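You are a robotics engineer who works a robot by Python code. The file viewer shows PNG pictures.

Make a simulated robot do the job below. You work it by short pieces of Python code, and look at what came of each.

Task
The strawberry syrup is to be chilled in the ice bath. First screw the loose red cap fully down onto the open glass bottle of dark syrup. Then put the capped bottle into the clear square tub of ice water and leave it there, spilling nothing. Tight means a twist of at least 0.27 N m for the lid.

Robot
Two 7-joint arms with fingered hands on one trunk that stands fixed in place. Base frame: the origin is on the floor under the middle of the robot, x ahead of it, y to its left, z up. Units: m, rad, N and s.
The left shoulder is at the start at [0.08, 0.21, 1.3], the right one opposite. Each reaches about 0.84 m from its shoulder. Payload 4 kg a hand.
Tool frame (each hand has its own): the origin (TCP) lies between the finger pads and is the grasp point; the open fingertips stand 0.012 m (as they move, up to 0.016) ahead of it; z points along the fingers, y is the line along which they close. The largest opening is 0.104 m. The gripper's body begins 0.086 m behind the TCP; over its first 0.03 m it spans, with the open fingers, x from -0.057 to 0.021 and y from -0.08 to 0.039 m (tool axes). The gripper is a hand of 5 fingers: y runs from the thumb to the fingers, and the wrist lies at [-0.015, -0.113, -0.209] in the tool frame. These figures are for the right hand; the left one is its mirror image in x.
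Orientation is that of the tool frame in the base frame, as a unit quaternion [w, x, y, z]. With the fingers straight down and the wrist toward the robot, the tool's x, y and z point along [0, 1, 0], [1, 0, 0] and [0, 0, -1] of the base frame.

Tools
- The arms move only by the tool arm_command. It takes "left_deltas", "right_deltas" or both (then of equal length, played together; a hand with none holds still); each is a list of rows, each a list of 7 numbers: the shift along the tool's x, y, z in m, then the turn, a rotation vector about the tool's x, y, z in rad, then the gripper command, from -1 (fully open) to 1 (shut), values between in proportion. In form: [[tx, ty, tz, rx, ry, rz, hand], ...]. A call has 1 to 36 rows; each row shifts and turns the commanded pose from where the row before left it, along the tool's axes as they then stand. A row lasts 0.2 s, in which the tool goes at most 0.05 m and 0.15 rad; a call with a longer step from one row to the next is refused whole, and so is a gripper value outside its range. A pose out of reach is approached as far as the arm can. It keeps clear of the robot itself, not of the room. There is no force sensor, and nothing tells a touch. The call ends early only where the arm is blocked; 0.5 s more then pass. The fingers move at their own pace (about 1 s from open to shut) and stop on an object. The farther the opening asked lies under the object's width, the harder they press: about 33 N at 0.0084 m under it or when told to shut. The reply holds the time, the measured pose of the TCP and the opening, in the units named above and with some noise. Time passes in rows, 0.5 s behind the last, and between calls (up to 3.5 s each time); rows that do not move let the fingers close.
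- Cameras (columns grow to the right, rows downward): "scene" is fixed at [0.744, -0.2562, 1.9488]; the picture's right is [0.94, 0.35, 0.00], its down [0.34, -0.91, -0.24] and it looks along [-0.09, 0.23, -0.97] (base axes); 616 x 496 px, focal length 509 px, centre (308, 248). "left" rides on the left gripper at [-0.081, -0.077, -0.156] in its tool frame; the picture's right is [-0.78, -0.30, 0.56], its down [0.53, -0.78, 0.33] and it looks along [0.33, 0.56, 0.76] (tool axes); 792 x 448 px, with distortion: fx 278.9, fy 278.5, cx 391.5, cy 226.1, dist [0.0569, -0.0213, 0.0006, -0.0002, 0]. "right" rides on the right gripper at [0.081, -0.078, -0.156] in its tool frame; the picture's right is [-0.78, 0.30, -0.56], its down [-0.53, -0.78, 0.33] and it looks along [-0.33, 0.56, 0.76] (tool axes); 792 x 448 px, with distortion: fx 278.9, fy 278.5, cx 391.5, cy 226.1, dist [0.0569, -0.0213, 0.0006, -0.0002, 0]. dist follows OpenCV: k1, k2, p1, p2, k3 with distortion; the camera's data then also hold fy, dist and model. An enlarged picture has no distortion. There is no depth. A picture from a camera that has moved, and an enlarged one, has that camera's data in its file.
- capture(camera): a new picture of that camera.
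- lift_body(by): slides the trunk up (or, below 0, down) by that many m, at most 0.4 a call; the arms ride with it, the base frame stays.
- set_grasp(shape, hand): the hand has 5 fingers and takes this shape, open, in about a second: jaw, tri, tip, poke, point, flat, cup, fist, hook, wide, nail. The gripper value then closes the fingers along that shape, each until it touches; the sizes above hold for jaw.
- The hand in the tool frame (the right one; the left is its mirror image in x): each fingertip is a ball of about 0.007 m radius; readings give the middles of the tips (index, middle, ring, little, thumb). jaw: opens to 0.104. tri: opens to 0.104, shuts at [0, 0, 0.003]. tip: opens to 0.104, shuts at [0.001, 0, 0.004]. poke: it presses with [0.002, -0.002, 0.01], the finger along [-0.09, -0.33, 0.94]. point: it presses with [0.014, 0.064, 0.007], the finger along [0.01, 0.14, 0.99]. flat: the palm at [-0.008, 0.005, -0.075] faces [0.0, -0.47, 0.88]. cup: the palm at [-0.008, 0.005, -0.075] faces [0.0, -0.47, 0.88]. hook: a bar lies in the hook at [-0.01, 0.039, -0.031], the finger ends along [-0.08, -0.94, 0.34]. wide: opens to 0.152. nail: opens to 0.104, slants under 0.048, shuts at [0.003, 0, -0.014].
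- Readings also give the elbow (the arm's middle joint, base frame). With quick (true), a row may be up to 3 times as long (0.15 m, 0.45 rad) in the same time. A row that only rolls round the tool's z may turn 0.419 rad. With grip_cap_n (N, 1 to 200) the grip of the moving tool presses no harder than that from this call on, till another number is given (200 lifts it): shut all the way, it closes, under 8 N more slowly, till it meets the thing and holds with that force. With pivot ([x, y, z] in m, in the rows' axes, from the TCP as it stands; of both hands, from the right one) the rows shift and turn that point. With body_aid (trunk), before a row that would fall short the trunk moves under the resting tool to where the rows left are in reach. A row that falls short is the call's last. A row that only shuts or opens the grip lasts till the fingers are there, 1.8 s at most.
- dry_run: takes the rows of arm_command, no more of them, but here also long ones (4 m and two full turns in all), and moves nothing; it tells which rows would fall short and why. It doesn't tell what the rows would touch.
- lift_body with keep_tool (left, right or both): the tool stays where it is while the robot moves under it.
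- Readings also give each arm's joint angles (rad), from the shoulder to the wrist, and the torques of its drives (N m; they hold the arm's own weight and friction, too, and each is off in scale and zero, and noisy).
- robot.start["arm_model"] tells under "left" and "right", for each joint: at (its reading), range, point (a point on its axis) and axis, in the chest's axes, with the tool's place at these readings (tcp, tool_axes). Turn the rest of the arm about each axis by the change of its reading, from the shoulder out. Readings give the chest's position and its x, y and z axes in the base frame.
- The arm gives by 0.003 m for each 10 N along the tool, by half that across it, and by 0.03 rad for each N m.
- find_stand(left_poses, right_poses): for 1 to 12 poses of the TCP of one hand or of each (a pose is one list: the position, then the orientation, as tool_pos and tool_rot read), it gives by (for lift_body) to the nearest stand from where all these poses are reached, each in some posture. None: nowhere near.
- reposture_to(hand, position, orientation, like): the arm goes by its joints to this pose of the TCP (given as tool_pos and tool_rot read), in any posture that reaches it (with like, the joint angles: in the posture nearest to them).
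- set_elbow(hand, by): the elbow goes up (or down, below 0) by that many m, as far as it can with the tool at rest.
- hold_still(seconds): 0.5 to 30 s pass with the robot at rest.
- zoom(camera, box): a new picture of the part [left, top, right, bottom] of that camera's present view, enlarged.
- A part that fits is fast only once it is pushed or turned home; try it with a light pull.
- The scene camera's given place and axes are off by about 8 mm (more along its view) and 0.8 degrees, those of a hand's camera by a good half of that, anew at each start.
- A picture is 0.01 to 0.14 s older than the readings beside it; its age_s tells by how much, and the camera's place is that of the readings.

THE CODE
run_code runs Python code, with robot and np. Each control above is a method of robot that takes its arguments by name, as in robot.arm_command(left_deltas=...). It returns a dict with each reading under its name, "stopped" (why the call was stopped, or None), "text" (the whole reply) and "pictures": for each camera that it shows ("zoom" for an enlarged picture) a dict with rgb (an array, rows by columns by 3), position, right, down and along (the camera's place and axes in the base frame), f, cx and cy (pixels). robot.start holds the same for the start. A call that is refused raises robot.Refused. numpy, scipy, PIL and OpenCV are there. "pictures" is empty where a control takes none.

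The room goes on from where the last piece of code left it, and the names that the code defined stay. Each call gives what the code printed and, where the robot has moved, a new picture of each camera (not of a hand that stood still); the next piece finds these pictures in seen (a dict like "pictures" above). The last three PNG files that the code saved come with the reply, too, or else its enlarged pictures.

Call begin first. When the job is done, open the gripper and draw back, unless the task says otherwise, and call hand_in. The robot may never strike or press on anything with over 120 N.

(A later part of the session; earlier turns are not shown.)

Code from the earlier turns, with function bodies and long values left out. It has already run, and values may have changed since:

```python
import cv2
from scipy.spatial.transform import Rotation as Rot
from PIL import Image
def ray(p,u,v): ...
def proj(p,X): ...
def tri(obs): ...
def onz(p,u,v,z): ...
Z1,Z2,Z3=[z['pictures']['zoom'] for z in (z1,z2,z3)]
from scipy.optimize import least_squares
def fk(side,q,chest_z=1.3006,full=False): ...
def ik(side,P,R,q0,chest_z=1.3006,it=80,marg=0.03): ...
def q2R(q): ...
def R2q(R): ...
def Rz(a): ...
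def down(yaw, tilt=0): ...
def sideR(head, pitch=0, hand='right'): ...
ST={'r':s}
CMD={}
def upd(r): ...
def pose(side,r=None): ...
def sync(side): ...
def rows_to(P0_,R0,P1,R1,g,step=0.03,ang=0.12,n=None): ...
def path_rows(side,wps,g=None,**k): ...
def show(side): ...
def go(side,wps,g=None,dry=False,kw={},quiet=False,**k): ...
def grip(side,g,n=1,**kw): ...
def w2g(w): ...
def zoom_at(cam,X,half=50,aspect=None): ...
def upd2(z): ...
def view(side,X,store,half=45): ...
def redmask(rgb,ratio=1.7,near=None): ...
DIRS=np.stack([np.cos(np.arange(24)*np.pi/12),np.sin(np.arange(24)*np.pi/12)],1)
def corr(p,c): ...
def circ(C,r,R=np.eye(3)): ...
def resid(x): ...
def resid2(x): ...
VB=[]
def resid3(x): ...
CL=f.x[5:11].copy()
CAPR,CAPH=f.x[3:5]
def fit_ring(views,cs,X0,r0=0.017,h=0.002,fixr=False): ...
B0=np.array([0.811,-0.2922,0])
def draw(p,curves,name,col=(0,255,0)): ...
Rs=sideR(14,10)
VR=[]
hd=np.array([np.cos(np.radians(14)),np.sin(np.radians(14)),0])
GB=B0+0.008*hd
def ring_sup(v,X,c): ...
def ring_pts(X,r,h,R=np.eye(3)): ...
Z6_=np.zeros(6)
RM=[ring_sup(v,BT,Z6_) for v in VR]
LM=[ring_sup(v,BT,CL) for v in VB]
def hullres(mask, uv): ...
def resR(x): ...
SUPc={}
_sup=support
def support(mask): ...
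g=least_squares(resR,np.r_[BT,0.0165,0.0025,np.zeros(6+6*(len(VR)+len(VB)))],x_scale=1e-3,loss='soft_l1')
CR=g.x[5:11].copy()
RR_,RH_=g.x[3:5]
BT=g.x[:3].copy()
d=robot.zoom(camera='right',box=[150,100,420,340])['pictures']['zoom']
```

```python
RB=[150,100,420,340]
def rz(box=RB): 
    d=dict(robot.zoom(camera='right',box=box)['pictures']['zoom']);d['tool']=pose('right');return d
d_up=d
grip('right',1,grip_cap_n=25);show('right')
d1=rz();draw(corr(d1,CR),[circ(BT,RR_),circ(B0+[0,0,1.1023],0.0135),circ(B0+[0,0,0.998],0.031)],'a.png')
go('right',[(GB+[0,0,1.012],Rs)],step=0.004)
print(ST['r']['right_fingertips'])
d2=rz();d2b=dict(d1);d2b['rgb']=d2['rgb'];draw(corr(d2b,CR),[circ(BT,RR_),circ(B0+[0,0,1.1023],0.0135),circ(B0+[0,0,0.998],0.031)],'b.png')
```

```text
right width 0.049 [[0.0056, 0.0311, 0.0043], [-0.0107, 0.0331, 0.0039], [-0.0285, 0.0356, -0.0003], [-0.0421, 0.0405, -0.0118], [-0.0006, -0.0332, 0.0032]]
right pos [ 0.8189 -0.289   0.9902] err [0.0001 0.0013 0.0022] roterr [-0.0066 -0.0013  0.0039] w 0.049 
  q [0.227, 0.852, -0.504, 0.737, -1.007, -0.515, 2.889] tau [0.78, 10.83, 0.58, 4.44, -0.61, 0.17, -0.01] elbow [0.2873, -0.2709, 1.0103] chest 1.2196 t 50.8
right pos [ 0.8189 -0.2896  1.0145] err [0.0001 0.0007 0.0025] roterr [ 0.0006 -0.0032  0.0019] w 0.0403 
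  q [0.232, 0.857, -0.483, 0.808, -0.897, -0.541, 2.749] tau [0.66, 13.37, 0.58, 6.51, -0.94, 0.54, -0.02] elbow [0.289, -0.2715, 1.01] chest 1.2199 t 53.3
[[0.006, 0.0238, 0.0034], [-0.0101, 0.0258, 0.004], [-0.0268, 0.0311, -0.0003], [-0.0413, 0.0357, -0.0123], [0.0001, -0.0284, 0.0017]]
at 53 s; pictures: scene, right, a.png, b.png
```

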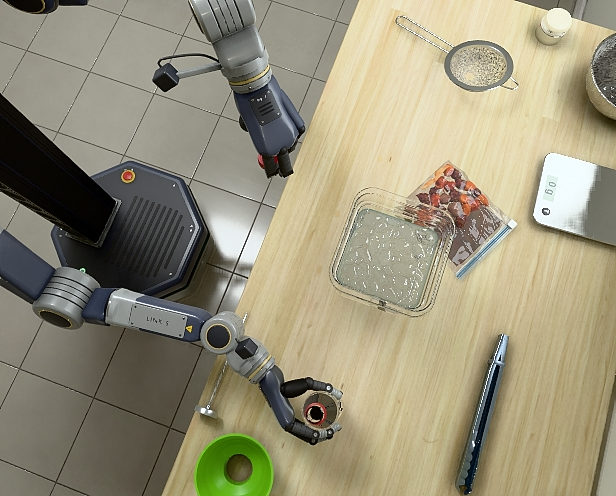

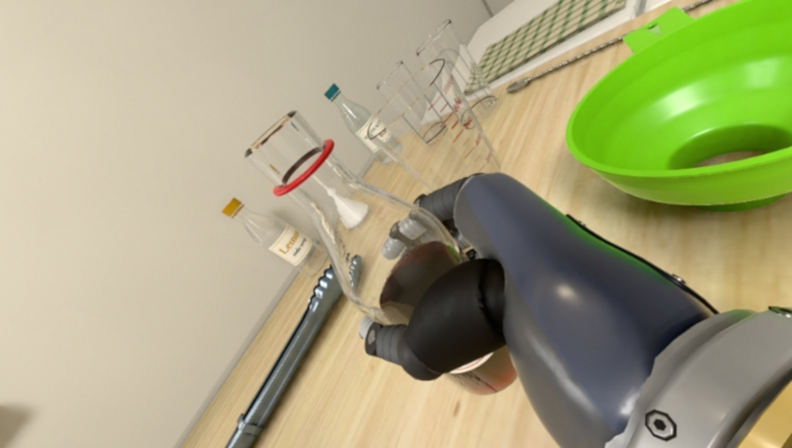

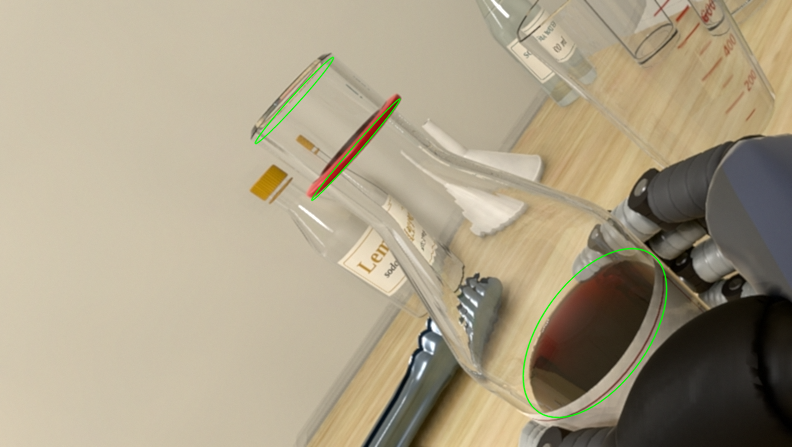

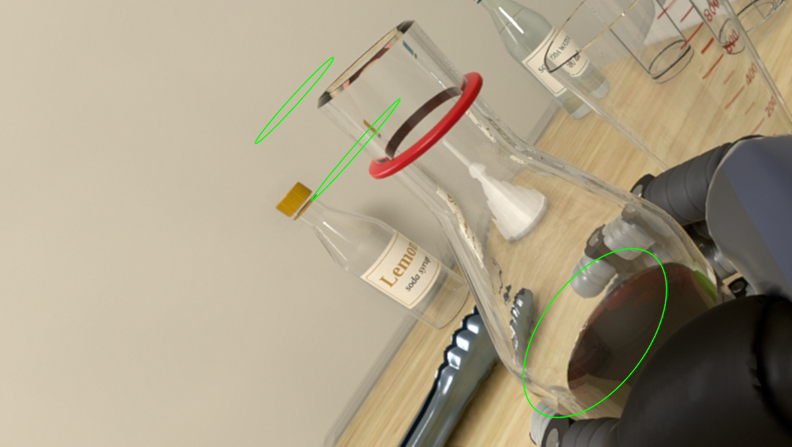

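```python
r=upd(robot.hold_still(seconds=1.5));show('right');print(r['right_fingertips'])
dl=zoom_at('left',B0+[-0.02,0,1.02],half=62)
ds=zoom_at('scene',B0+[-0.02,0,1.03],half=45)
d3=rz([200,80,560,420])
```

```text
right pos [ 0.8189 -0.2897  1.0142] err [0.0001 0.0006 0.0022] roterr [-0.0011 -0.0021  0.0005] w 0.0403 
  q [0.232, 0.857, -0.483, 0.808, -0.897, -0.541, 2.749] tau [0.53, 13.66, 0.63, 6.96, -1.01, 0.59, 0.11] elbow [0.289, -0.2715, 1.01] chest 1.2199 t 54.8
[[0.006, 0.0238, 0.0034], [-0.0101, 0.0258, 0.004], [-0.0268, 0.0311, -0.0003], [-0.0417, 0.0351, -0.012], [0.0001, -0.0284, 0.0017]]
at 55 s; pictures: scene, 107_zoom.png, 109_zoom.png, 110_zoom.png
```

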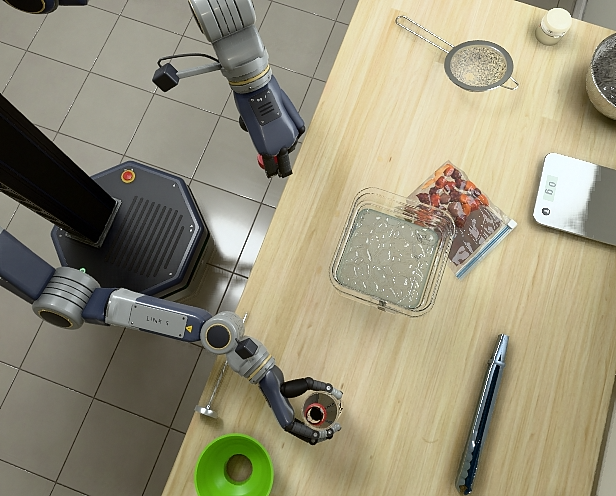

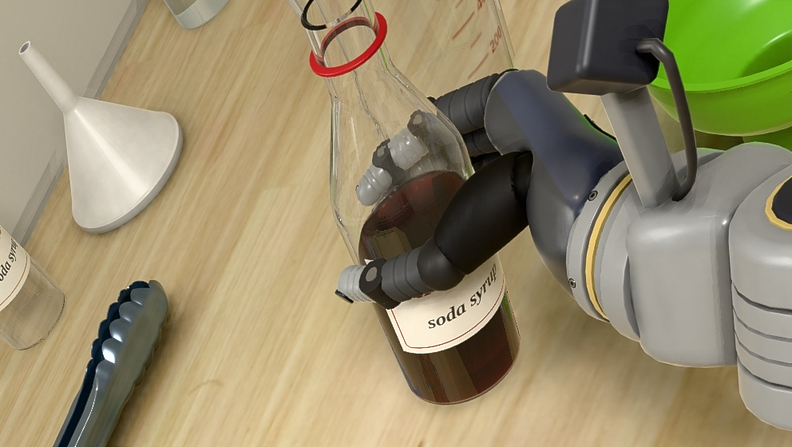

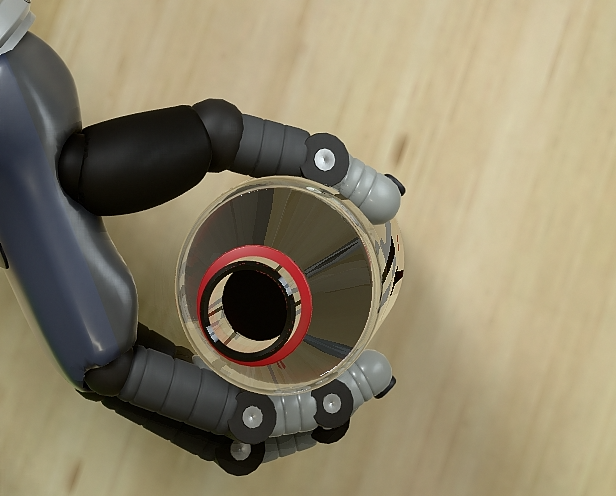

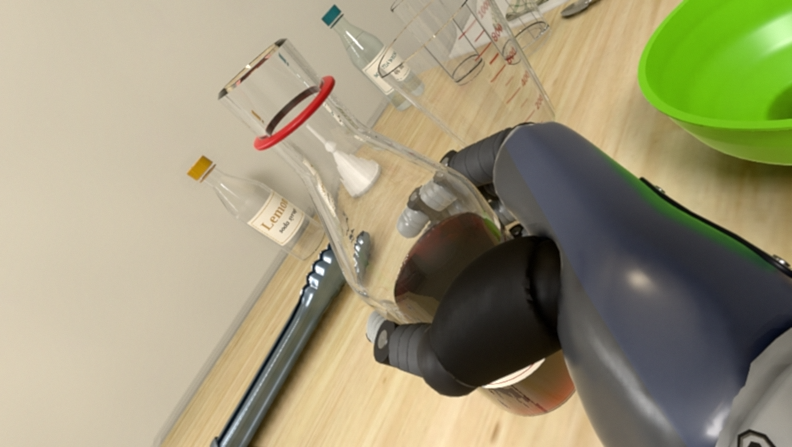

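```python
kn=[((0.6695,-0.159,0.9154),(195,89)),((0.8108,-0.292,1.1025),(346,386)),((0.8108,-0.292,1.0855),(343.5,384)),((0.594,-0.170,0.903),(82,69))]
def rs_(c): return np.r_[np.concatenate([(proj(corr(Z1,c),np.array(X))[0]-uv)/1.0 for X,uv in kn]),c[:3]/0.008,c[3:]/0.012]
g=least_squares(rs_,np.zeros(6),x_scale=1e-3);CS=g.x.copy();print(CS,g.fun)
ringc=tri([(corr(dl,CL),348,45),(corr(ds,CS),254.5,305.5),(corr(d3,CR),294,113)]);print('ring',ringc)
mouth=tri([(corr(ds,CS),248,312),(corr(d3,CR),252,68)]);print('mouth',mouth)
bot=[(410,386),(425,399),(447,404),(480,395),(505,377),(519,352)]
side=[(390,340),(400,365),(514,310),(507,275)]
def axR(a): return Rot.from_rotvec([a[0],a[1],0]).as_matrix()
def resb(a):
    R=axR(a);X=ringc[0];p=corr(dl,CL)
    uv=proj(p,np.vstack([circ(X-R[:,2]*0.1835,0.0305,R),circ(X-R[:,2]*0.08,0.031,R)]))
    h=cv2.convexHull(uv.astype(np.float32))
    o=[cv2.pointPolygonTest(h,(float(u),float(v)),True) for u,v in bot+side]
    o+=list(proj(corr(ds,CS),X-R[:,2]*0.068)[0]-[280,286])
    return np.array(o)
g=least_squares(resb,[0.0,-0.1],diff_step=1e-2,x_scale=0.01);print(np.degrees(g.x),g.fun)
Rb=axR(g.x);Xr=ringc[0]
for n,p in(('a',corr(dl,CL)),('b',corr(ds,CS)),('c',corr(d3,CR))):
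    draw(p,[circ(Xr,RR_,Rb),circ(Xr+Rb[:,2]*0.0175,0.0135,Rb),circ(Xr-Rb[:,2]*0.1855,0.031,Rb),circ(Xr-Rb[:,2]*0.068,0.031,Rb)],n+'.png')
P,R=pose('right');ax_t=R.T@Rb[:,2];ring_t=R.T@(Xr-P);print('axis in tool',ax_t,'ring in tool',ring_t,'bottom',Xr-Rb[:,2]*0.1855)
```

```text
[ 0.006   0.0017 -0.0042  0.0088  0.0101  0.0106] [-0.8987  0.4857 -0.2777  0.1994  0.4962  0.0377  0.7043 -0.7827  0.7441
  0.2098 -0.5217  0.7345  0.8423  0.8833]
ring (array([ 0.7865, -0.3004,  1.1036]), array([0.0005, 0.0004, 0.0005]))
mouth (array([ 0.7844, -0.3018,  1.1204]), array([0.0003, 0.0003]))
[ 3.7703 -6.5221] [-2.4551 -0.1146  0.0433  0.7792  0.1078 -0.1503 -1.8495 -2.9718 -2.472
 -5.44   -0.8856 -0.5984]
axis in tool [ 0.9549  0.0377 -0.2945] ring in tool [ 0.0822  0.0026 -0.0489] bottom [ 0.8075 -0.2882  0.9197]
at 55 s; pictures: a.png, b.png, c.png
```

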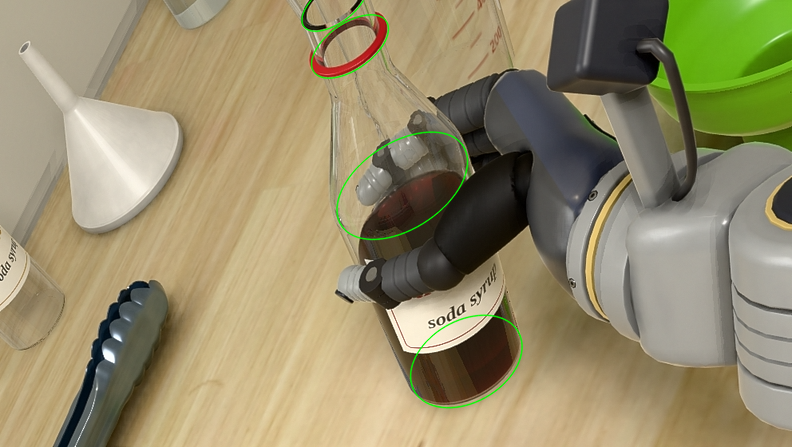

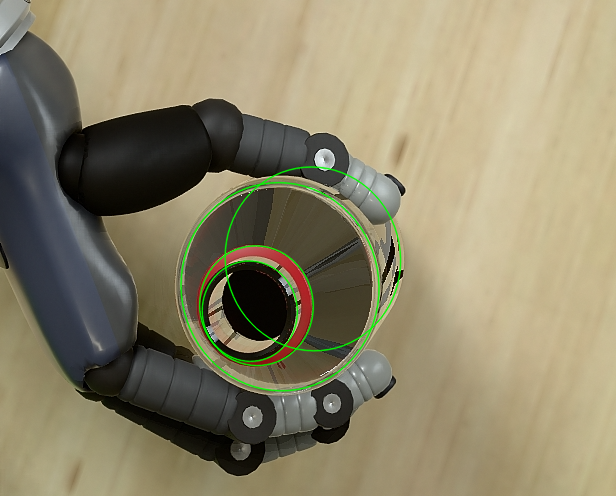

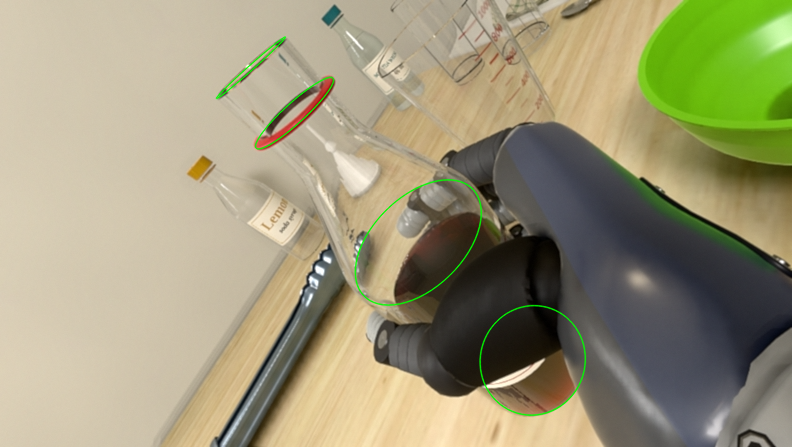

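```python
def align(a,b):
    v=np.cross(a,b);s_=np.linalg.norm(v);return Rot.from_rotvec(v/s_*np.arctan2(s_,a@b)).as_matrix()
def bottle_pose(base,head):
    R0=sideR(head,17);R=align(R0@ax_t,np.array([0,0,1.]))@R0
    return np.array(base)+[0,0,0.1855]-R@ring_t,R
go('right',[bottle_pose([0.80,-0.292,0.928],14)],step=0.005,ang=0.025)
S=np.array([0.64,-0.09,0])
wp=[bottle_pose([0.72,-0.24,0.93],22),bottle_pose(S+[0,0,0.93],35)]
go('right',wp,dry=True)
go('right',wp,step=0.012,ang=0.04)
print(ST['r']['right_fingertips'])
d4=rz([200,80,560,420])
P,R=pose('right');Rb=align(np.array([0,0,1.]),R@ax_t);Xr=P+R@ring_t
draw(corr(d4,CR),[circ(Xr,RR_,Rb),circ(Xr+Rb[:,2]*0.0175,0.0135,Rb),circ(Xr-Rb[:,2]*0.1855,0.031,Rb)],'a.png')
```

```text
right pos [ 0.8226 -0.2858  1.0244] err [0.0006 0.0016 0.0039] roterr [0.0015 0.002  0.0035] w 0.0403 
  q [0.236, 0.913, -0.513, 0.831, -0.668, -0.639, 2.461] tau [-0.19, 14.45, 0.91, 5.8, -1.14, 1.05, 0.01] elbow [0.3009, -0.2716, 1.0235] chest 1.2199 t 56.4
every row is in reach
right fingertips at the last pose, as now bent (base frame): [[0.676, -0.093, 1.03], [0.675, -0.098, 1.013], [0.67, -0.107, 0.999], [0.66, -0.12, 0.989], [0.645, -0.052, 1.023]]
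right pos [ 0.6582 -0.0765  1.0239] err [-0.0007  0.0013  0.0014] roterr [-0.0032 -0.0053  0.003 ] w 0.0407 
  q [0.211, 0.447, -0.698, 1.6, -0.565, -0.829, 2.169] tau [0.31, 8.72, 1.56, 5.9, -1.19, 1.52, 0.04] elbow [0.1901, -0.2474, 0.945] chest 1.2207 t 62.2
[[0.0064, 0.0237, 0.0035], [-0.0112, 0.0251, 0.0029], [-0.0282, 0.0295, -0.0006], [-0.0423, 0.0337, -0.0124], [-0.0002, -0.0276, 0.0023]]
at 62 s; pictures: scene, right, a.png
```

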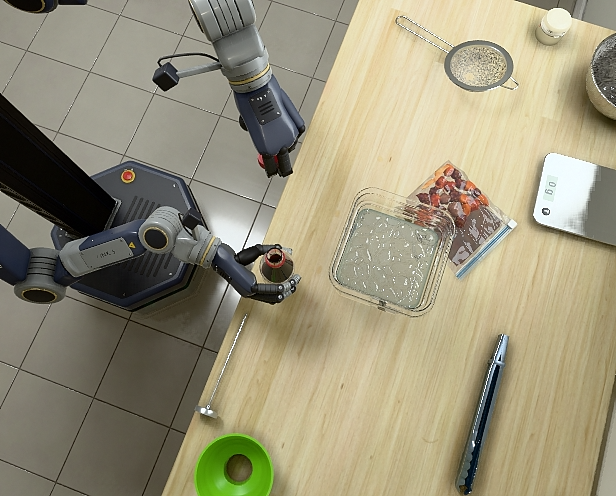

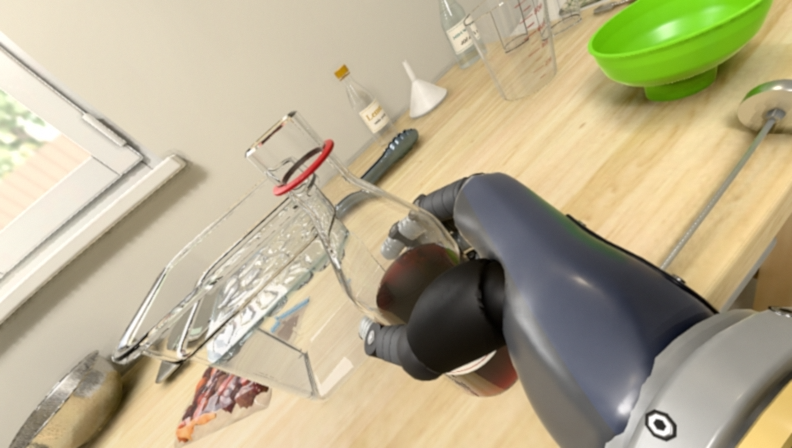

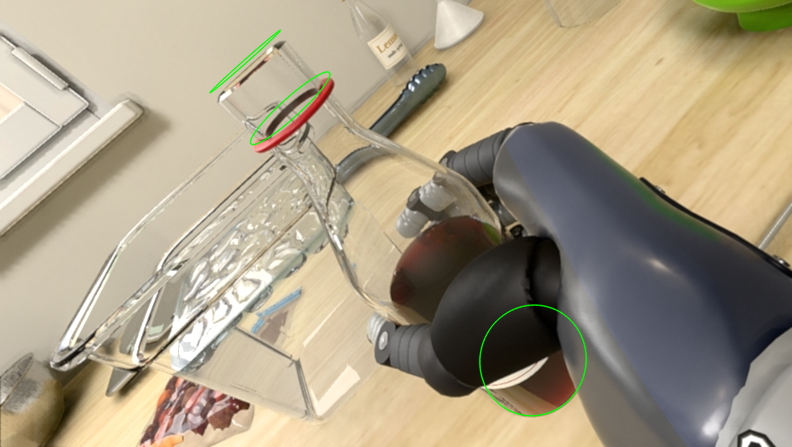

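```python
go('right',[bottle_pose(S+[0,0,0.908],35)],step=0.005)
for z in(0.904,0.902,0.900,0.8985,0.897):
    r=go('right',[bottle_pose(S+[0,0,z],35)],step=0.002)
    if r['right_joint torques'][3]<4.3 and r['right_joint torques'][5]<0.95: print('down',z);break
dl=zoom_at('left',S+[0,0,1.0],half=90)
d4=rz([200,80,560,420])
ds=zoom_at('scene',S+[0,0,1.03],half=45)
```

```text
right pos [ 0.6582 -0.0773  1.0025] err [-0.0007  0.0005  0.002 ] roterr [-0.0052 -0.0001 -0.0001] w 0.0407 
  q [0.209, 0.41, -0.691, 1.562, -0.614, -0.775, 2.208] tau [-0.09, 9.21, 1.27, 6.61, -1.14, 1.42, 0.03] elbow [0.1805, -0.2463, 0.937] chest 1.2207 t 63.5
right pos [ 0.658  -0.0765  0.9982] err [-0.0009  0.0013  0.0017] roterr [-0.0045  0.0031  0.0009] w 0.0409 
  q [0.208, 0.403, -0.691, 1.555, -0.627, -0.766, 2.22] tau [-0.44, 8.73, 0.87, 6.77, -1.12, 1.44, 0.06] elbow [0.1778, -0.2441, 0.9368] chest 1.2207 t 64.4
right pos [ 0.6582 -0.0765  0.9959] err [-0.0007  0.0013  0.0014] roterr [-0.0045  0.0031  0.0009] w 0.0407 
  q [0.209, 0.4, -0.689, 1.552, -0.63, -0.761, 2.222] tau [0.06, 9.01, 1.11, 6.6, -1.12, 1.41, 0.02] elbow [0.1793, -0.2434, 0.9378] chest 1.2207 t 65.3
right pos [ 0.6583 -0.0771  0.9943] err [-0.0006  0.0007  0.0018] roterr [-0.0045  0.0031  0.0009] w 0.0408 
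  q [0.208, 0.398, -0.689, 1.546, -0.637, -0.754, 2.229] tau [-0.44, 8.53, 1.0, 6.78, -1.13, 1.25, 0.07] elbow [0.1764, -0.2427, 0.9367] chest 1.2207 t 66.1
right pos [ 0.658  -0.0772  0.994 ] err [-0.0009  0.0006  0.003 ] roterr [-0.0044  0.0014 -0.0021] w 0.0408 
  q [0.208, 0.396, -0.688, 1.545, -0.637, -0.752, 2.229] tau [1.02, 7.6, 1.35, 6.09, -1.01, 1.08, -0.02] elbow [0.1764, -0.2427, 0.9367] chest 1.2207 t 66.7
right pos [ 0.6582 -0.0771  0.9939] err [-0.0007  0.0007  0.0044] roterr [-0.0026  0.0007 -0.0004] w 0.0408 
  q [0.208, 0.396, -0.688, 1.543, -0.641, -0.749, 2.231] tau [0.22, 7.54, 2.04, 5.06, -0.82, 0.88, -0.02] elbow [0.1764, -0.2427, 0.9367] chest 1.2207 t 66.9
at 67 s; pictures: scene, right, 124_zoom.png, 125_zoom.png, 127_zoom.png
```

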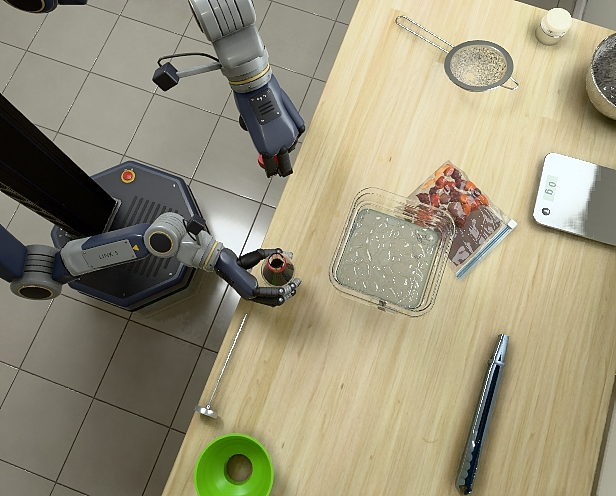

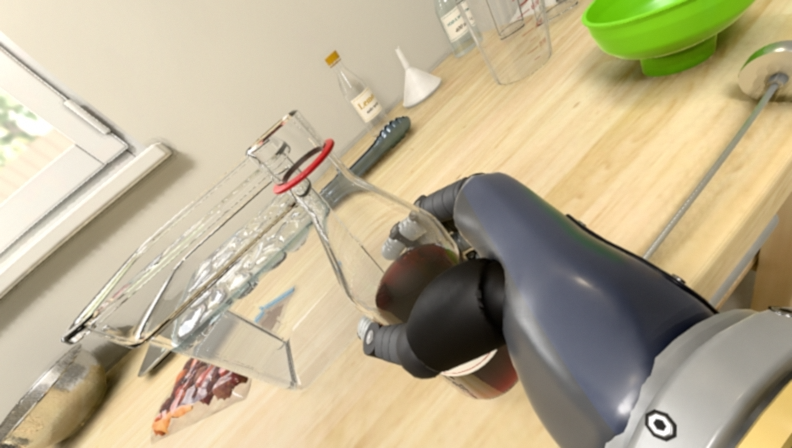

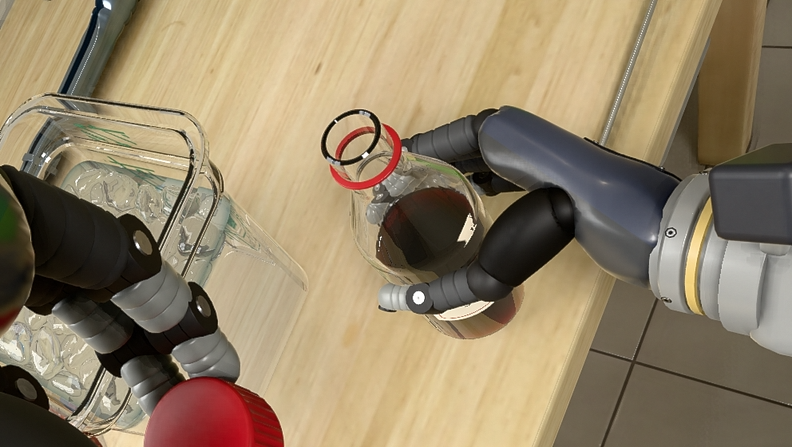

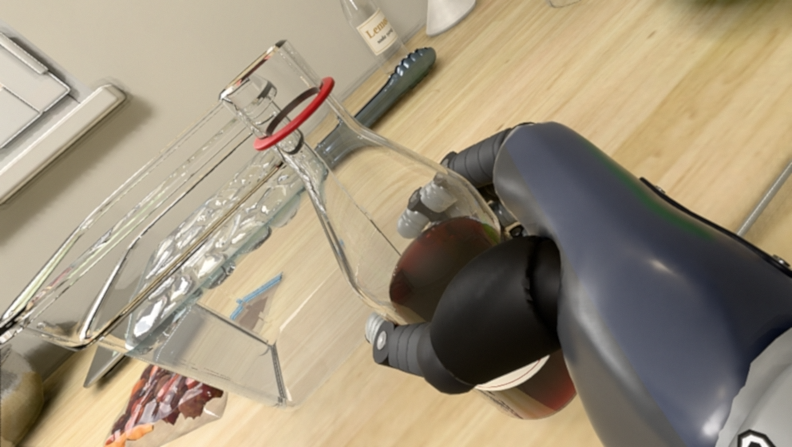

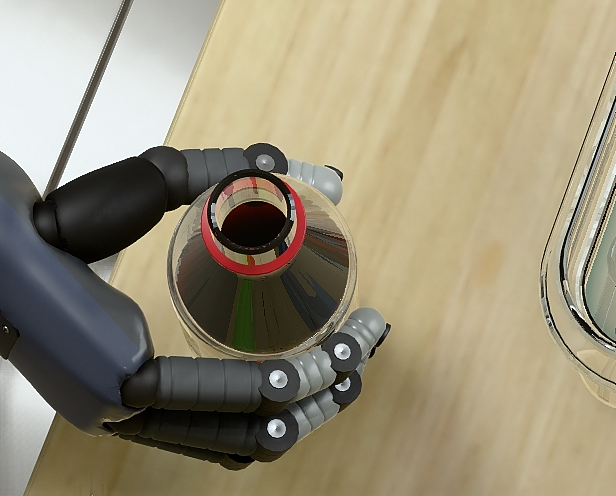

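```python
go('right',[bottle_pose(S+[0,0,0.8955],35)],step=0.002)
print('ring',tri([(corr(dl,CL),365,157),(corr(ds,CS),253,226),(corr(d4,CR),294,114)]))
M,e=tri([(corr(dl,CL),351,138),(corr(ds,CS),251,212),(corr(d4,CR),252,69)]);print('mouth',M,e)
Xr=M-[0,0,0.017]
draw(corr(dl,CL),[circ(Xr,RR_),circ(M,0.0135),circ(Xr-[0,0,0.1855],0.031),circ(Xr-[0,0,0.068],0.031)],'a.png')
draw(corr(ds,CS),[circ(Xr,RR_),circ(M,0.0135),circ(Xr-[0,0,0.1855],0.031),circ(Xr-[0,0,0.068],0.031)],'b.png')
T=M+[0,0,0.03]
go('left',[(T+[0,0,0.02],down(-20)),(T,down(45)),(T-[0,0,0.03],down(45)),(T-[0,0,0.03],down(-20)),(T-[0,0,0.03],down(-90))],dry=True,ang=0.15,step=0.05);
```

```text
right pos [ 0.6577 -0.0755  0.9935] err [-0.0012  0.0023  0.0055] roterr [-0.0055 -0.0031  0.0017] w 0.0408 
  q [0.208, 0.394, -0.688, 1.539, -0.644, -0.744, 2.234] tau [0.62, 5.51, 1.22, 2.86, -0.38, 0.37, -0.13] elbow [0.1754, -0.2426, 0.9359] chest 1.2214 t 67.4
ring (array([ 0.6381, -0.0888,  1.0846]), array([0.0013, 0.0012, 0.0011]))
mouth [ 0.6381 -0.0886  1.1019] [0.0011 0.0015 0.0014]
left hand would fall short: row 29 (row 29: joint 4 at its end (1 is at the shoulder); short by 0.002 m and 0.07 rad; the last pose is in reach with the trunk moved by 0.1 m; with body_aid the robot looks for a place from which the rows are in reach)
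left fingertips at the last pose, as now bent (base frame): [[0.631, -0.107, 1.1], [0.648, -0.107, 1.099], [0.663, -0.084, 1.169], [0.675, -0.082, 1.174], [0.639, -0.067, 1.1]]
at 67 s; pictures: scene, a.png, b.png
```

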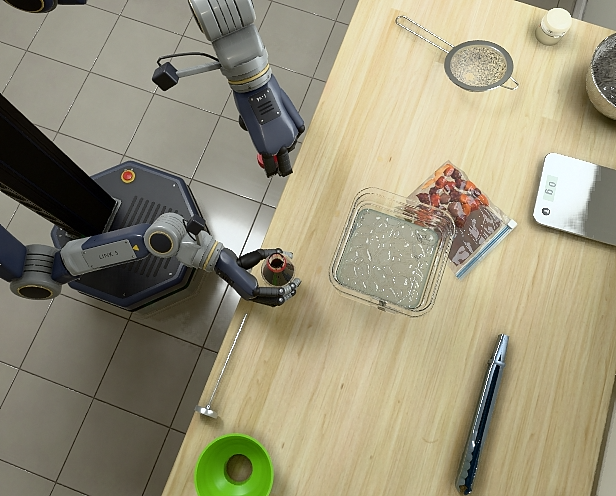

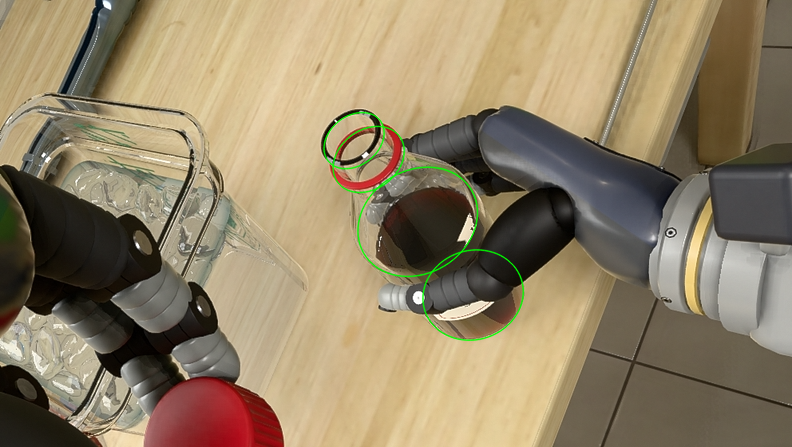

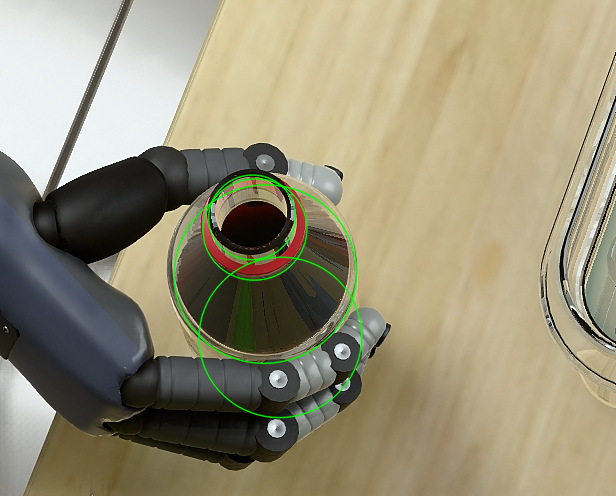

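```python
M=np.array([0.638,-0.088,1.102])
go('left',[(M+[0,0,0.07],down(-10)),(M+[0,0,0.05],down(40)),(M+[0,0,0.033],down(40))],step=0.02)
print(ST['r']['left_fingertips'])
dl=zoom_at('left',M+[0,0,0.01],half=62)
dr=rz([160,20,400,200])
```

```text
left pos [ 0.6384 -0.088   1.1357] err [0.0004 0.     0.0007] roterr [-0.0035 -0.0028  0.0017] w 0.0254 
  q [-0.585, 1.765, -1.272, 0.159, 0.663, -1.679, 1.328] tau [0.74, 15.67, 0.68, 2.1, -0.74, 0.28, -0.04] elbow [0.3362, 0.0636, 1.2709] chest 1.2185 t 71.3
[[-0.0093, 0.0191, 0.0032], [0.0091, 0.0192, 0.0038], [0.0255, -0.0035, -0.0661], [0.037, -0.0062, -0.071], [-0.001, -0.0202, 0.003]]
at 71 s; pictures: scene, left, 134_zoom.png, 135_zoom.png
```

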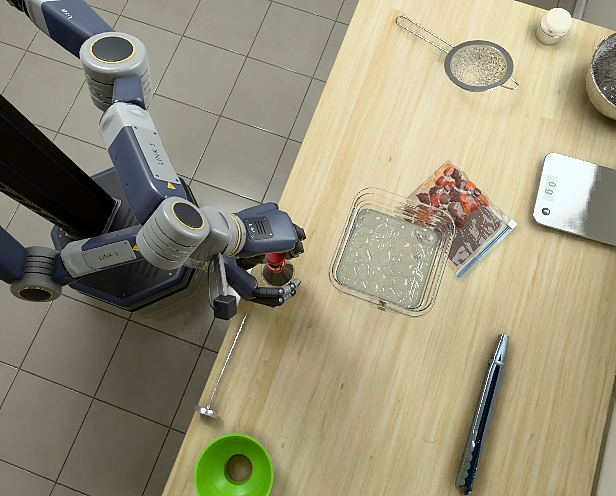

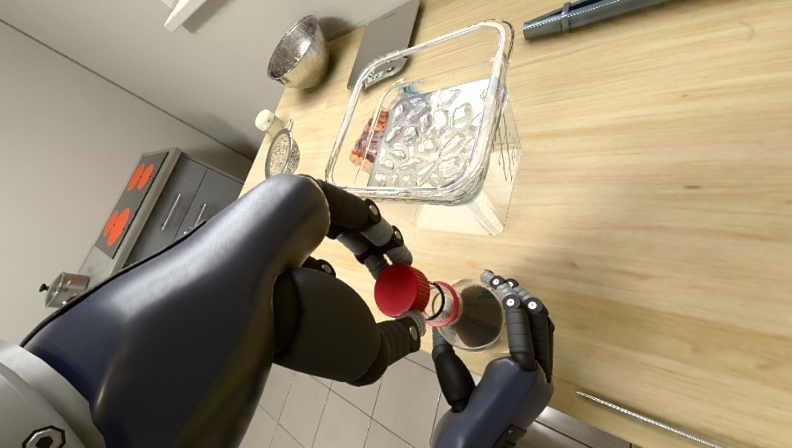

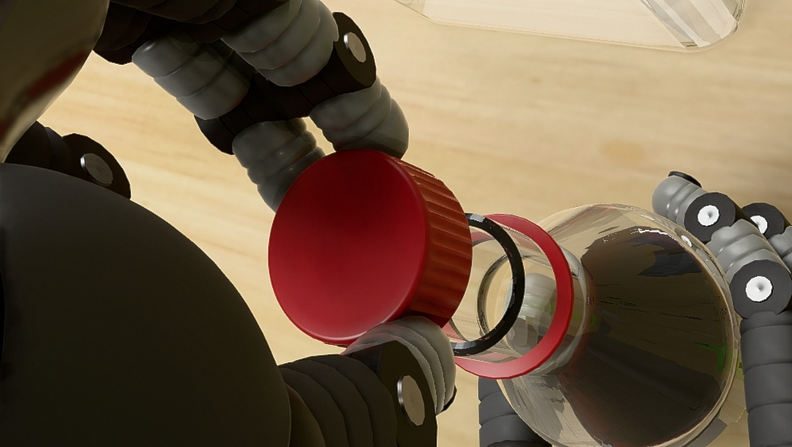

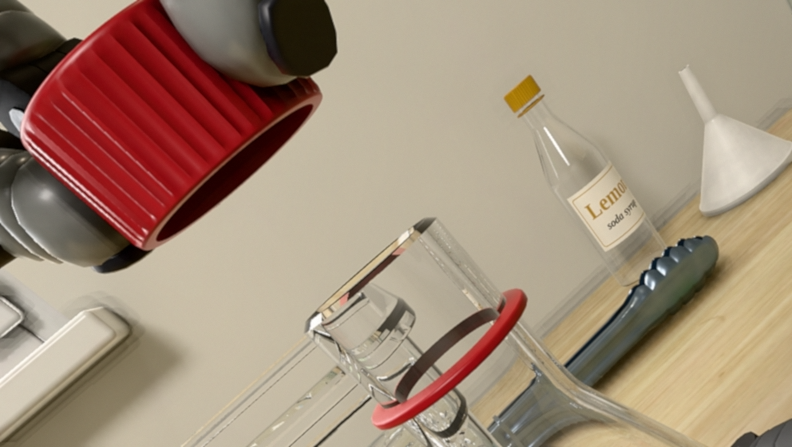

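```python
TH=np.linspace(0,2*np.pi,240,endpoint=False)
def cdist(uv,pts):
    pts=np.array(pts,float);a=uv;b=np.roll(uv,-1,0);ab=b-a
    t=np.clip(((pts[:,None]-a)*ab).sum(2)/(ab*ab).sum(1),0,1)
    dd=pts[:,None]-(a+t[...,None]*ab);D=np.linalg.norm(dd,axis=2);k=D.argmin(1);i=np.arange(len(pts))
    sg=np.sign(ab[k,0]*dd[i,k,1]-ab[k,1]*dd[i,k,0]);return D[i,k]*sg
def hdist(uv,pts):
    h=cv2.convexHull(uv.astype(np.float32),returnPoints=False)[:,0];return cdist(uv[h],pts)
def cap_pts(C,R): # C: centre of the lower rim
    a=R[:,2];return np.vstack([circ(C,CAPR,R),circ(C+a*(CAPH-0.001),CAPR,R),circ(C+a*CAPH,CAPR-0.001,R)])
Lcap=[(269,255),(280,205),(310,170),(355,151),(330,343),(290,323),(470,245),(456,201),(460,295),(443,323),(420,169)]
Ltop=[(420,200),(426,240),(410,290)]
Lm=[(466,213),(495,222),(516,245),(525,280),(519,312),(497,342),(460,356)]
Lr=[(490,214),(530,220),(560,247),(574,290),(566,330),(540,362),(500,378),(465,372)]
Rcap=[(143,249),(321,95),(200,222),(260,172),(302,125),(22,130),(40,85),(90,18),(80,196),(310,77)]
Rbot=[(175,205),(230,146),(280,104)]
Rm=[(306,328),(436,221),(425,218),(360,267),(315,312)]
Rr=[(374,415),(381,429),(527,300),(515,289),(450,394),(495,353),(410,421)]
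def resC(x):
    C=x[:3];Rk=axR(x[3:5]);Mx=x[5:8];dz=x[8];rm=x[9];pl=corr(dl,CL);pr=corr(dr,CR);pr['position']=pr['position']+x[10:13]
    rp=ring_pts(Mx-[0,0,dz],0.0165,0.0022);mp=np.vstack([circ(Mx,rm-0.0005),circ(Mx-[0,0,0.0008],rm)])
    return np.r_[hdist(proj(pl,cap_pts(C,Rk)),Lcap),cdist(proj(pl,circ(C+Rk[:,2]*(CAPH-0.0005),CAPR-0.0003,Rk)),Ltop)/2,hdist(proj(pl,mp),Lm),hdist(proj(pl,rp),Lr),
      hdist(proj(pr,cap_pts(C,Rk)),Rcap),cdist(proj(pr,circ(C,CAPR,Rk)),Rbot)/2,hdist(proj(pr,mp),Rm),hdist(proj(pr,rp),Rr),x[10:13]/0.001]
g=least_squares(resC,np.r_[M+[0,0,0.021],0,0,M,0.017,0.014,0,0,0],x_scale=1e-3,loss='soft_l1');x=g.x
print('cap',x[:3],'tilt',np.degrees(x[3:5]),'mouth',x[5:8],x[8:],np.abs(g.fun).mean());print(g.fun.round(1))
P,R=pose('left');print('cap in tool',R.T@(x[:3]-P),'offset cap-mouth',x[:3]-x[5:8])
C=x[:3];Rk=axR(x[3:5]);Mx=x[5:8];pr=corr(dr,CR);pr['position']=pr['position']+x[10:13]
cv_=[circ(C,CAPR,Rk),circ(C+Rk[:,2]*CAPH,CAPR,Rk),circ(Mx,x[9]),circ(Mx-[0,0,x[8]],0.0165)]
draw(corr(dl,CL),cv_,'a.png');draw(pr,cv_,'b.png')
```

```text
cap [ 0.6363 -0.0874  1.1237] tilt [-1.1563  2.0086] mouth [ 0.636  -0.0915  1.1037] [ 0.0174  0.0135 -0.0012 -0.001   0.002 ] 1.2651115026208972
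[ 0.3 -1.3  1.2  1.8  0.  -1.5 -0.8 -0.8  0.9  0.9 -2.8 -0.9 -0.4 -1.
  0.8  0.1 -0.3 -0.5 -0.3 -0.2 -0.5 -0.2 -0.2 -0.4 -0.9  0.2  1.7  0.2
 -2.7  1.5 -0.4 -0.9 -0.8  0.5 -0.5  0.  -9.5  2.8  0.8  6.2  4.1  2.
  2.  -0.2  0.5 -3.4 -1.  -0.2 -1.1  3.1  2.   0.1 -0.3  0.3 -1.2 -1.
  2. ]
cap in tool [ 0.0019 -0.0012  0.012 ] offset cap-mouth [0.0003 0.004  0.02  ]
at 71 s; pictures: a.png, b.png
```

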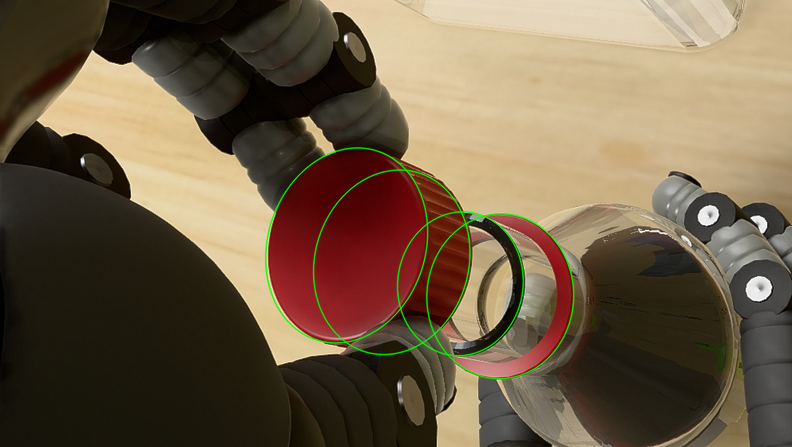

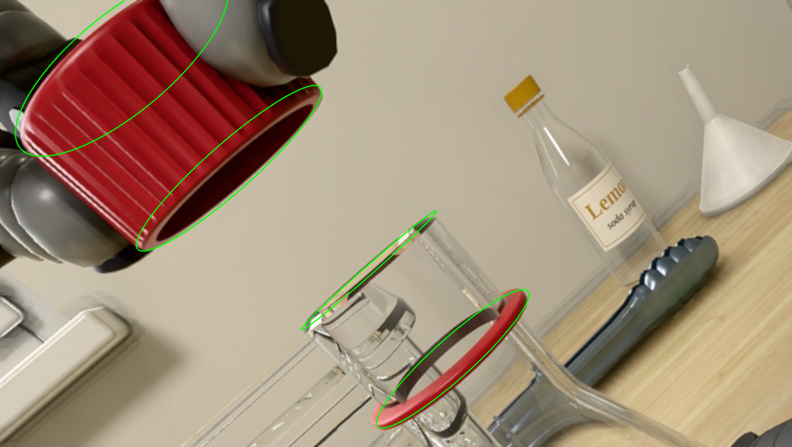

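```python
Pc=CMD['left'][0]+[-0.0003,-0.004,0]
go('left',[(Pc,down(36)),(Pc-[0,0,0.016],down(36))],step=0.005)
dl=dict(robot.zoom(camera='left',box=[320,235,520,348])['pictures']['zoom'])
dr=rz([170,50,400,200])
```

```text
left pos [ 0.6386 -0.0909  1.119 ] err [0.0009 0.0011 0.    ] roterr [-0.0018 -0.0036  0.0044] w 0.025 
  q [-0.51, 1.717, -1.281, 0.312, 0.693, -1.677, 1.339] tau [0.06, 16.47, 1.39, 1.86, -0.72, 0.13, 0.02] elbow [0.3485, 0.0831, 1.258] chest 1.2204 t 72.8
at 73 s; pictures: scene, left, 138_zoom.png, 139_zoom.png
```

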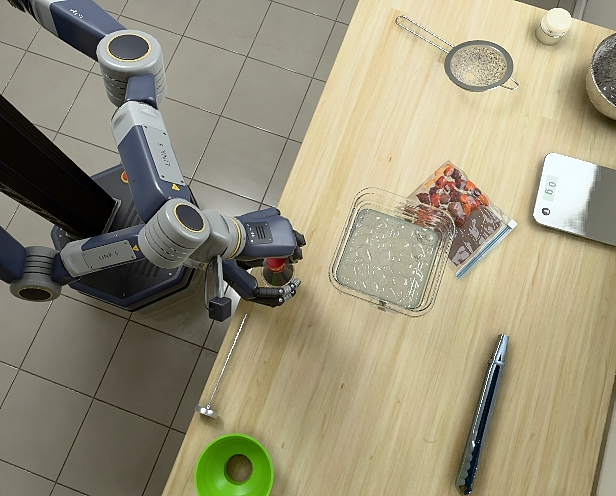

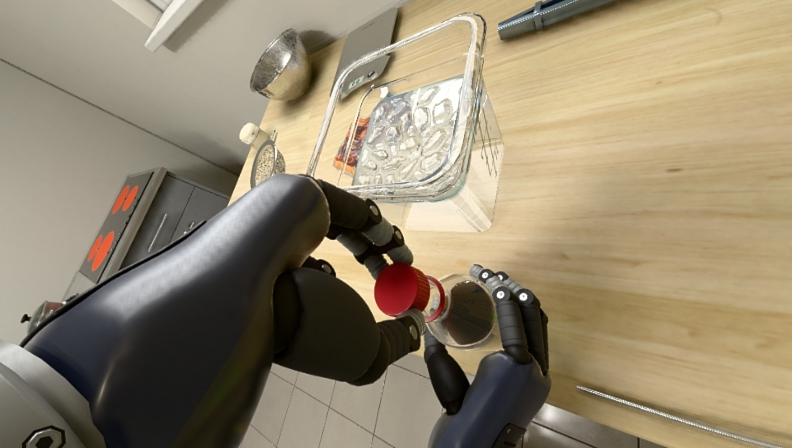

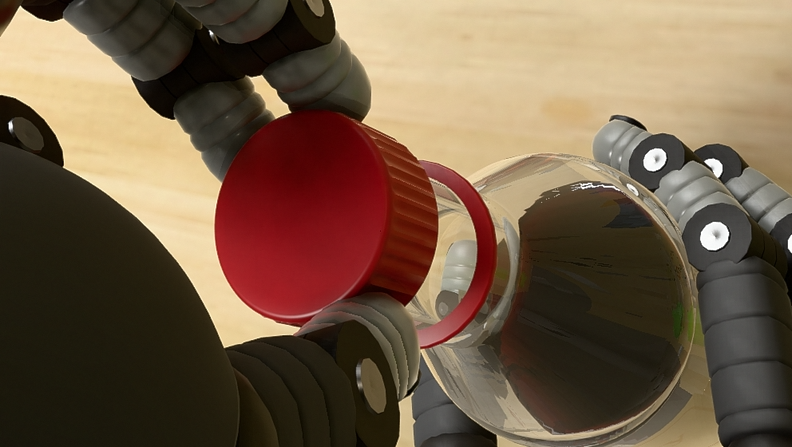

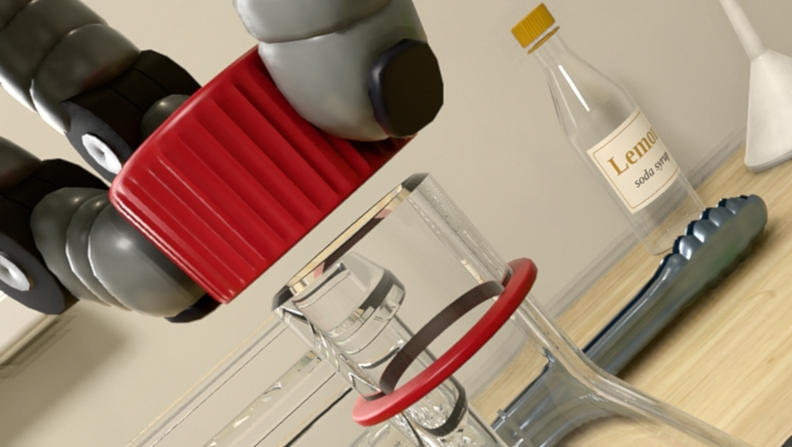

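```python
def upright(p,X,span=0.05,n=700):
    o=p['position'];a=X-o;D=np.linalg.norm(a);a=a/D;rt=np.cross(a,[0,0,1.]);rt/=np.linalg.norm(rt);dn=np.cross(a,rt)
    g_=(np.arange(n)-n/2+0.5)/n*span;U,V=np.meshgrid(g_,g_)
    W=X+U[...,None]*rt+V[...,None]*dn
    uv=proj(p,W.reshape(-1,3)).reshape(n,n,2).astype(np.float32)
    return cv2.remap(p['rgb'],uv[...,0],uv[...,1],cv2.INTER_CUBIC)
Lcap=[(215,228),(226,176),(262,127),(318,111),(280,322),(238,296),(438,215),(424,168),(432,262),(408,303),(385,134)]
Ltop=[(380,160),(389,205),(372,262)]
Lr=[(425,160),(462,175),(487,205),(497,250),(488,297),(460,333),(425,348)]
Rcap=[(226,303),(412,139),(109,195),(125,162),(190,96),(250,48),(165,254)]
Rbot=[(260,275),(320,222),(380,168)]
Rm=[(273,305),(429,176),(415,174),(340,231),(283,287)]
Rr=[(353,410),(362,425),(537,268),(522,258),(450,377),(500,326),(400,412)]
def resC(x):
    C=x[:3];Rk=axR(x[3:5]);Mx=x[5:8];dz=0.0174;rm=0.0135;pl=corr(dl,CL);pr=corr(dr,CR);pr['position']=pr['position']+x[8:11]
    Rn=axR(x[11:13])
    rp=ring_pts(Mx-Rn[:,2]*dz,0.0165,0.0022,Rn);mp=np.vstack([circ(Mx,rm-0.0005,Rn),circ(Mx-[0,0,0.0008],rm,Rn)])
    return np.r_[hdist(proj(pl,cap_pts(C,Rk)),Lcap),cdist(proj(pl,circ(C+Rk[:,2]*(CAPH-0.0005),CAPR-0.0003,Rk)),Ltop)/2,hdist(proj(pl,rp),Lr),
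      hdist(proj(pr,cap_pts(C,Rk)),Rcap),cdist(proj(pr,circ(C,CAPR,Rk)),Rbot)/2,hdist(proj(pr,mp),Rm),hdist(proj(pr,rp),Rr),x[8:11]/0.001,x[11:13]/0.01]
g=least_squares(resC,np.r_[0.636,-0.0915,1.107,0,0,0.636,-0.0915,1.1037,0,0,0,0,0],x_scale=1e-3,loss='soft_l1');x=g.x
print('cap',x[:3],'tilt',np.degrees(x[3:5]),'mouth',x[5:8],x[8:11],np.degrees(x[11:]),np.abs(g.fun).mean());print(g.fun.round(1))
P,R=pose('left');print('cap in tool',R.T@(x[:3]-P),'offset cap-mouth',x[:3]-x[5:8])
pr=corr(dr,CR);pr['position']=pr['position']+x[8:11];MX=x[5:8].copy();PR=pr
Image.fromarray(upright(pr,MX,0.06)).save('a.png')
```

```text
cap [ 0.6366 -0.0921  1.1096] tilt [-0.5874  0.1133] mouth [ 0.6361 -0.093   1.1061] [ 0.0008 -0.0026  0.004 ] [1.0419 1.2372] 1.4929327880866683
[-0.8 -0.5 -1.1  2.1  1.4  0.4 -0.5 -0.5 -0.6 -0.2  0.2 -1.  -0.9 -2.5
 -0.1  0.2 -0.1  0.3 -1.  -1.3  0.2 -4.1 -6.  -0.1 -1.6 -1.9 -0.9  1.3
  2.6  2.8  2.8  0.6 -1.4  0.5 -3.5  1.5  0.7 -0.2  6.7  0.3  0.1  4.2
  0.4  0.8 -2.6  4.   1.8  2.2]
cap in tool [ 0.0002 -0.0024  0.0094] offset cap-mouth [0.0004 0.0009 0.0036]
at 73 s; pictures: a.png
```

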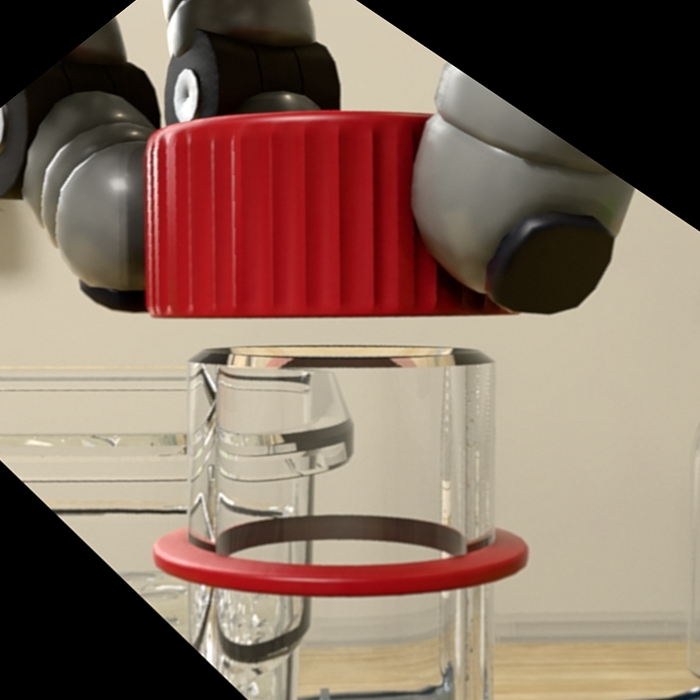

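```python
def side(name=None,span=0.06,n=500):
    d=rz([170,50,400,200]);p=dict(PR);p['rgb']=d['rgb'];im=upright(p,MX,span,n)
    if name: Image.fromarray(im).save(name)
    return im
def wrench(sd,r=None):
    r=r or ST['r'];return np.array(r[sd+'_joint torques'])
Pc=CMD['left'][0]+[-0.0004,-0.0008,0];ims=[]
for dz in(0.002,0.005,0.007,0.009,0.011):
    r=go('left',[(Pc-[0,0,dz],None)],step=0.002);ims.append(side(n=400))
    if pose('left')[0][2]-CMD['left'][0][2]>0.0025: print('contact');break
while len(ims)<6: ims.append(np.zeros_like(ims[0]))
Image.fromarray(np.vstack([np.hstack(ims[:3]),np.hstack(ims[3:])])).save('a.png')
```

```text
left pos [ 0.6384 -0.092   1.118 ] err [0.0011 0.0008 0.001 ] roterr [-0.0018 -0.0036  0.0044] w 0.0247 
  q [-0.513, 1.716, -1.279, 0.309, 0.691, -1.674, 1.34] tau [-0.05, 16.38, 1.3, 1.69, -0.75, 0.19, 0.0] elbow [0.3513, 0.0815, 1.258] chest 1.2204 t 73.6
left pos [ 0.638  -0.091   1.1144] err [0.0007 0.0018 0.0004] roterr [-0.0018 -0.0036  0.0044] w 0.0251 
  q [-0.51, 1.709, -1.279, 0.319, 0.689, -1.674, 1.347] tau [-0.34, 15.81, 1.35, 1.51, -0.78, 0.27, -0.03] elbow [0.3487, 0.082, 1.2544] chest 1.2204 t 74.4
left pos [ 0.6377 -0.092   1.1131] err [0.0004 0.0008 0.0011] roterr [-0.0018 -0.0036  0.0044] w 0.0251 
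  q [-0.51, 1.705, -1.279, 0.318, 0.689, -1.672, 1.347] tau [0.4, 15.88, 1.37, 2.05, -0.75, 0.27, 0.06] elbow [0.3512, 0.0808, 1.2531] chest 1.2204 t 74.9
left pos [ 0.6397 -0.0914  1.1104] err [0.0024 0.0014 0.0004] roterr [-0.0009 -0.0018  0.0018] w 0.0254 
  q [-0.511, 1.702, -1.279, 0.316, 0.688, -1.669, 1.349] tau [0.19, 16.71, 1.69, 2.13, -0.65, 0.36, 0.1] elbow [0.3486, 0.0837, 1.2532] chest 1.2204 t 76.5
left pos [ 0.6382 -0.0918  1.1079] err [ 0.0009  0.001  -0.0001] roterr [-0.0009 -0.0018  0.0027] w 0.0255 
  q [-0.508, 1.695, -1.278, 0.326, 0.686, -1.669, 1.356] tau [-0.5, 16.72, 1.45, 2.0, -0.77, 0.4, 0.01] elbow [0.3507, 0.0808, 1.2506] chest 1.2204 t 77.4
at 77 s; pictures: scene, left, a.png
```

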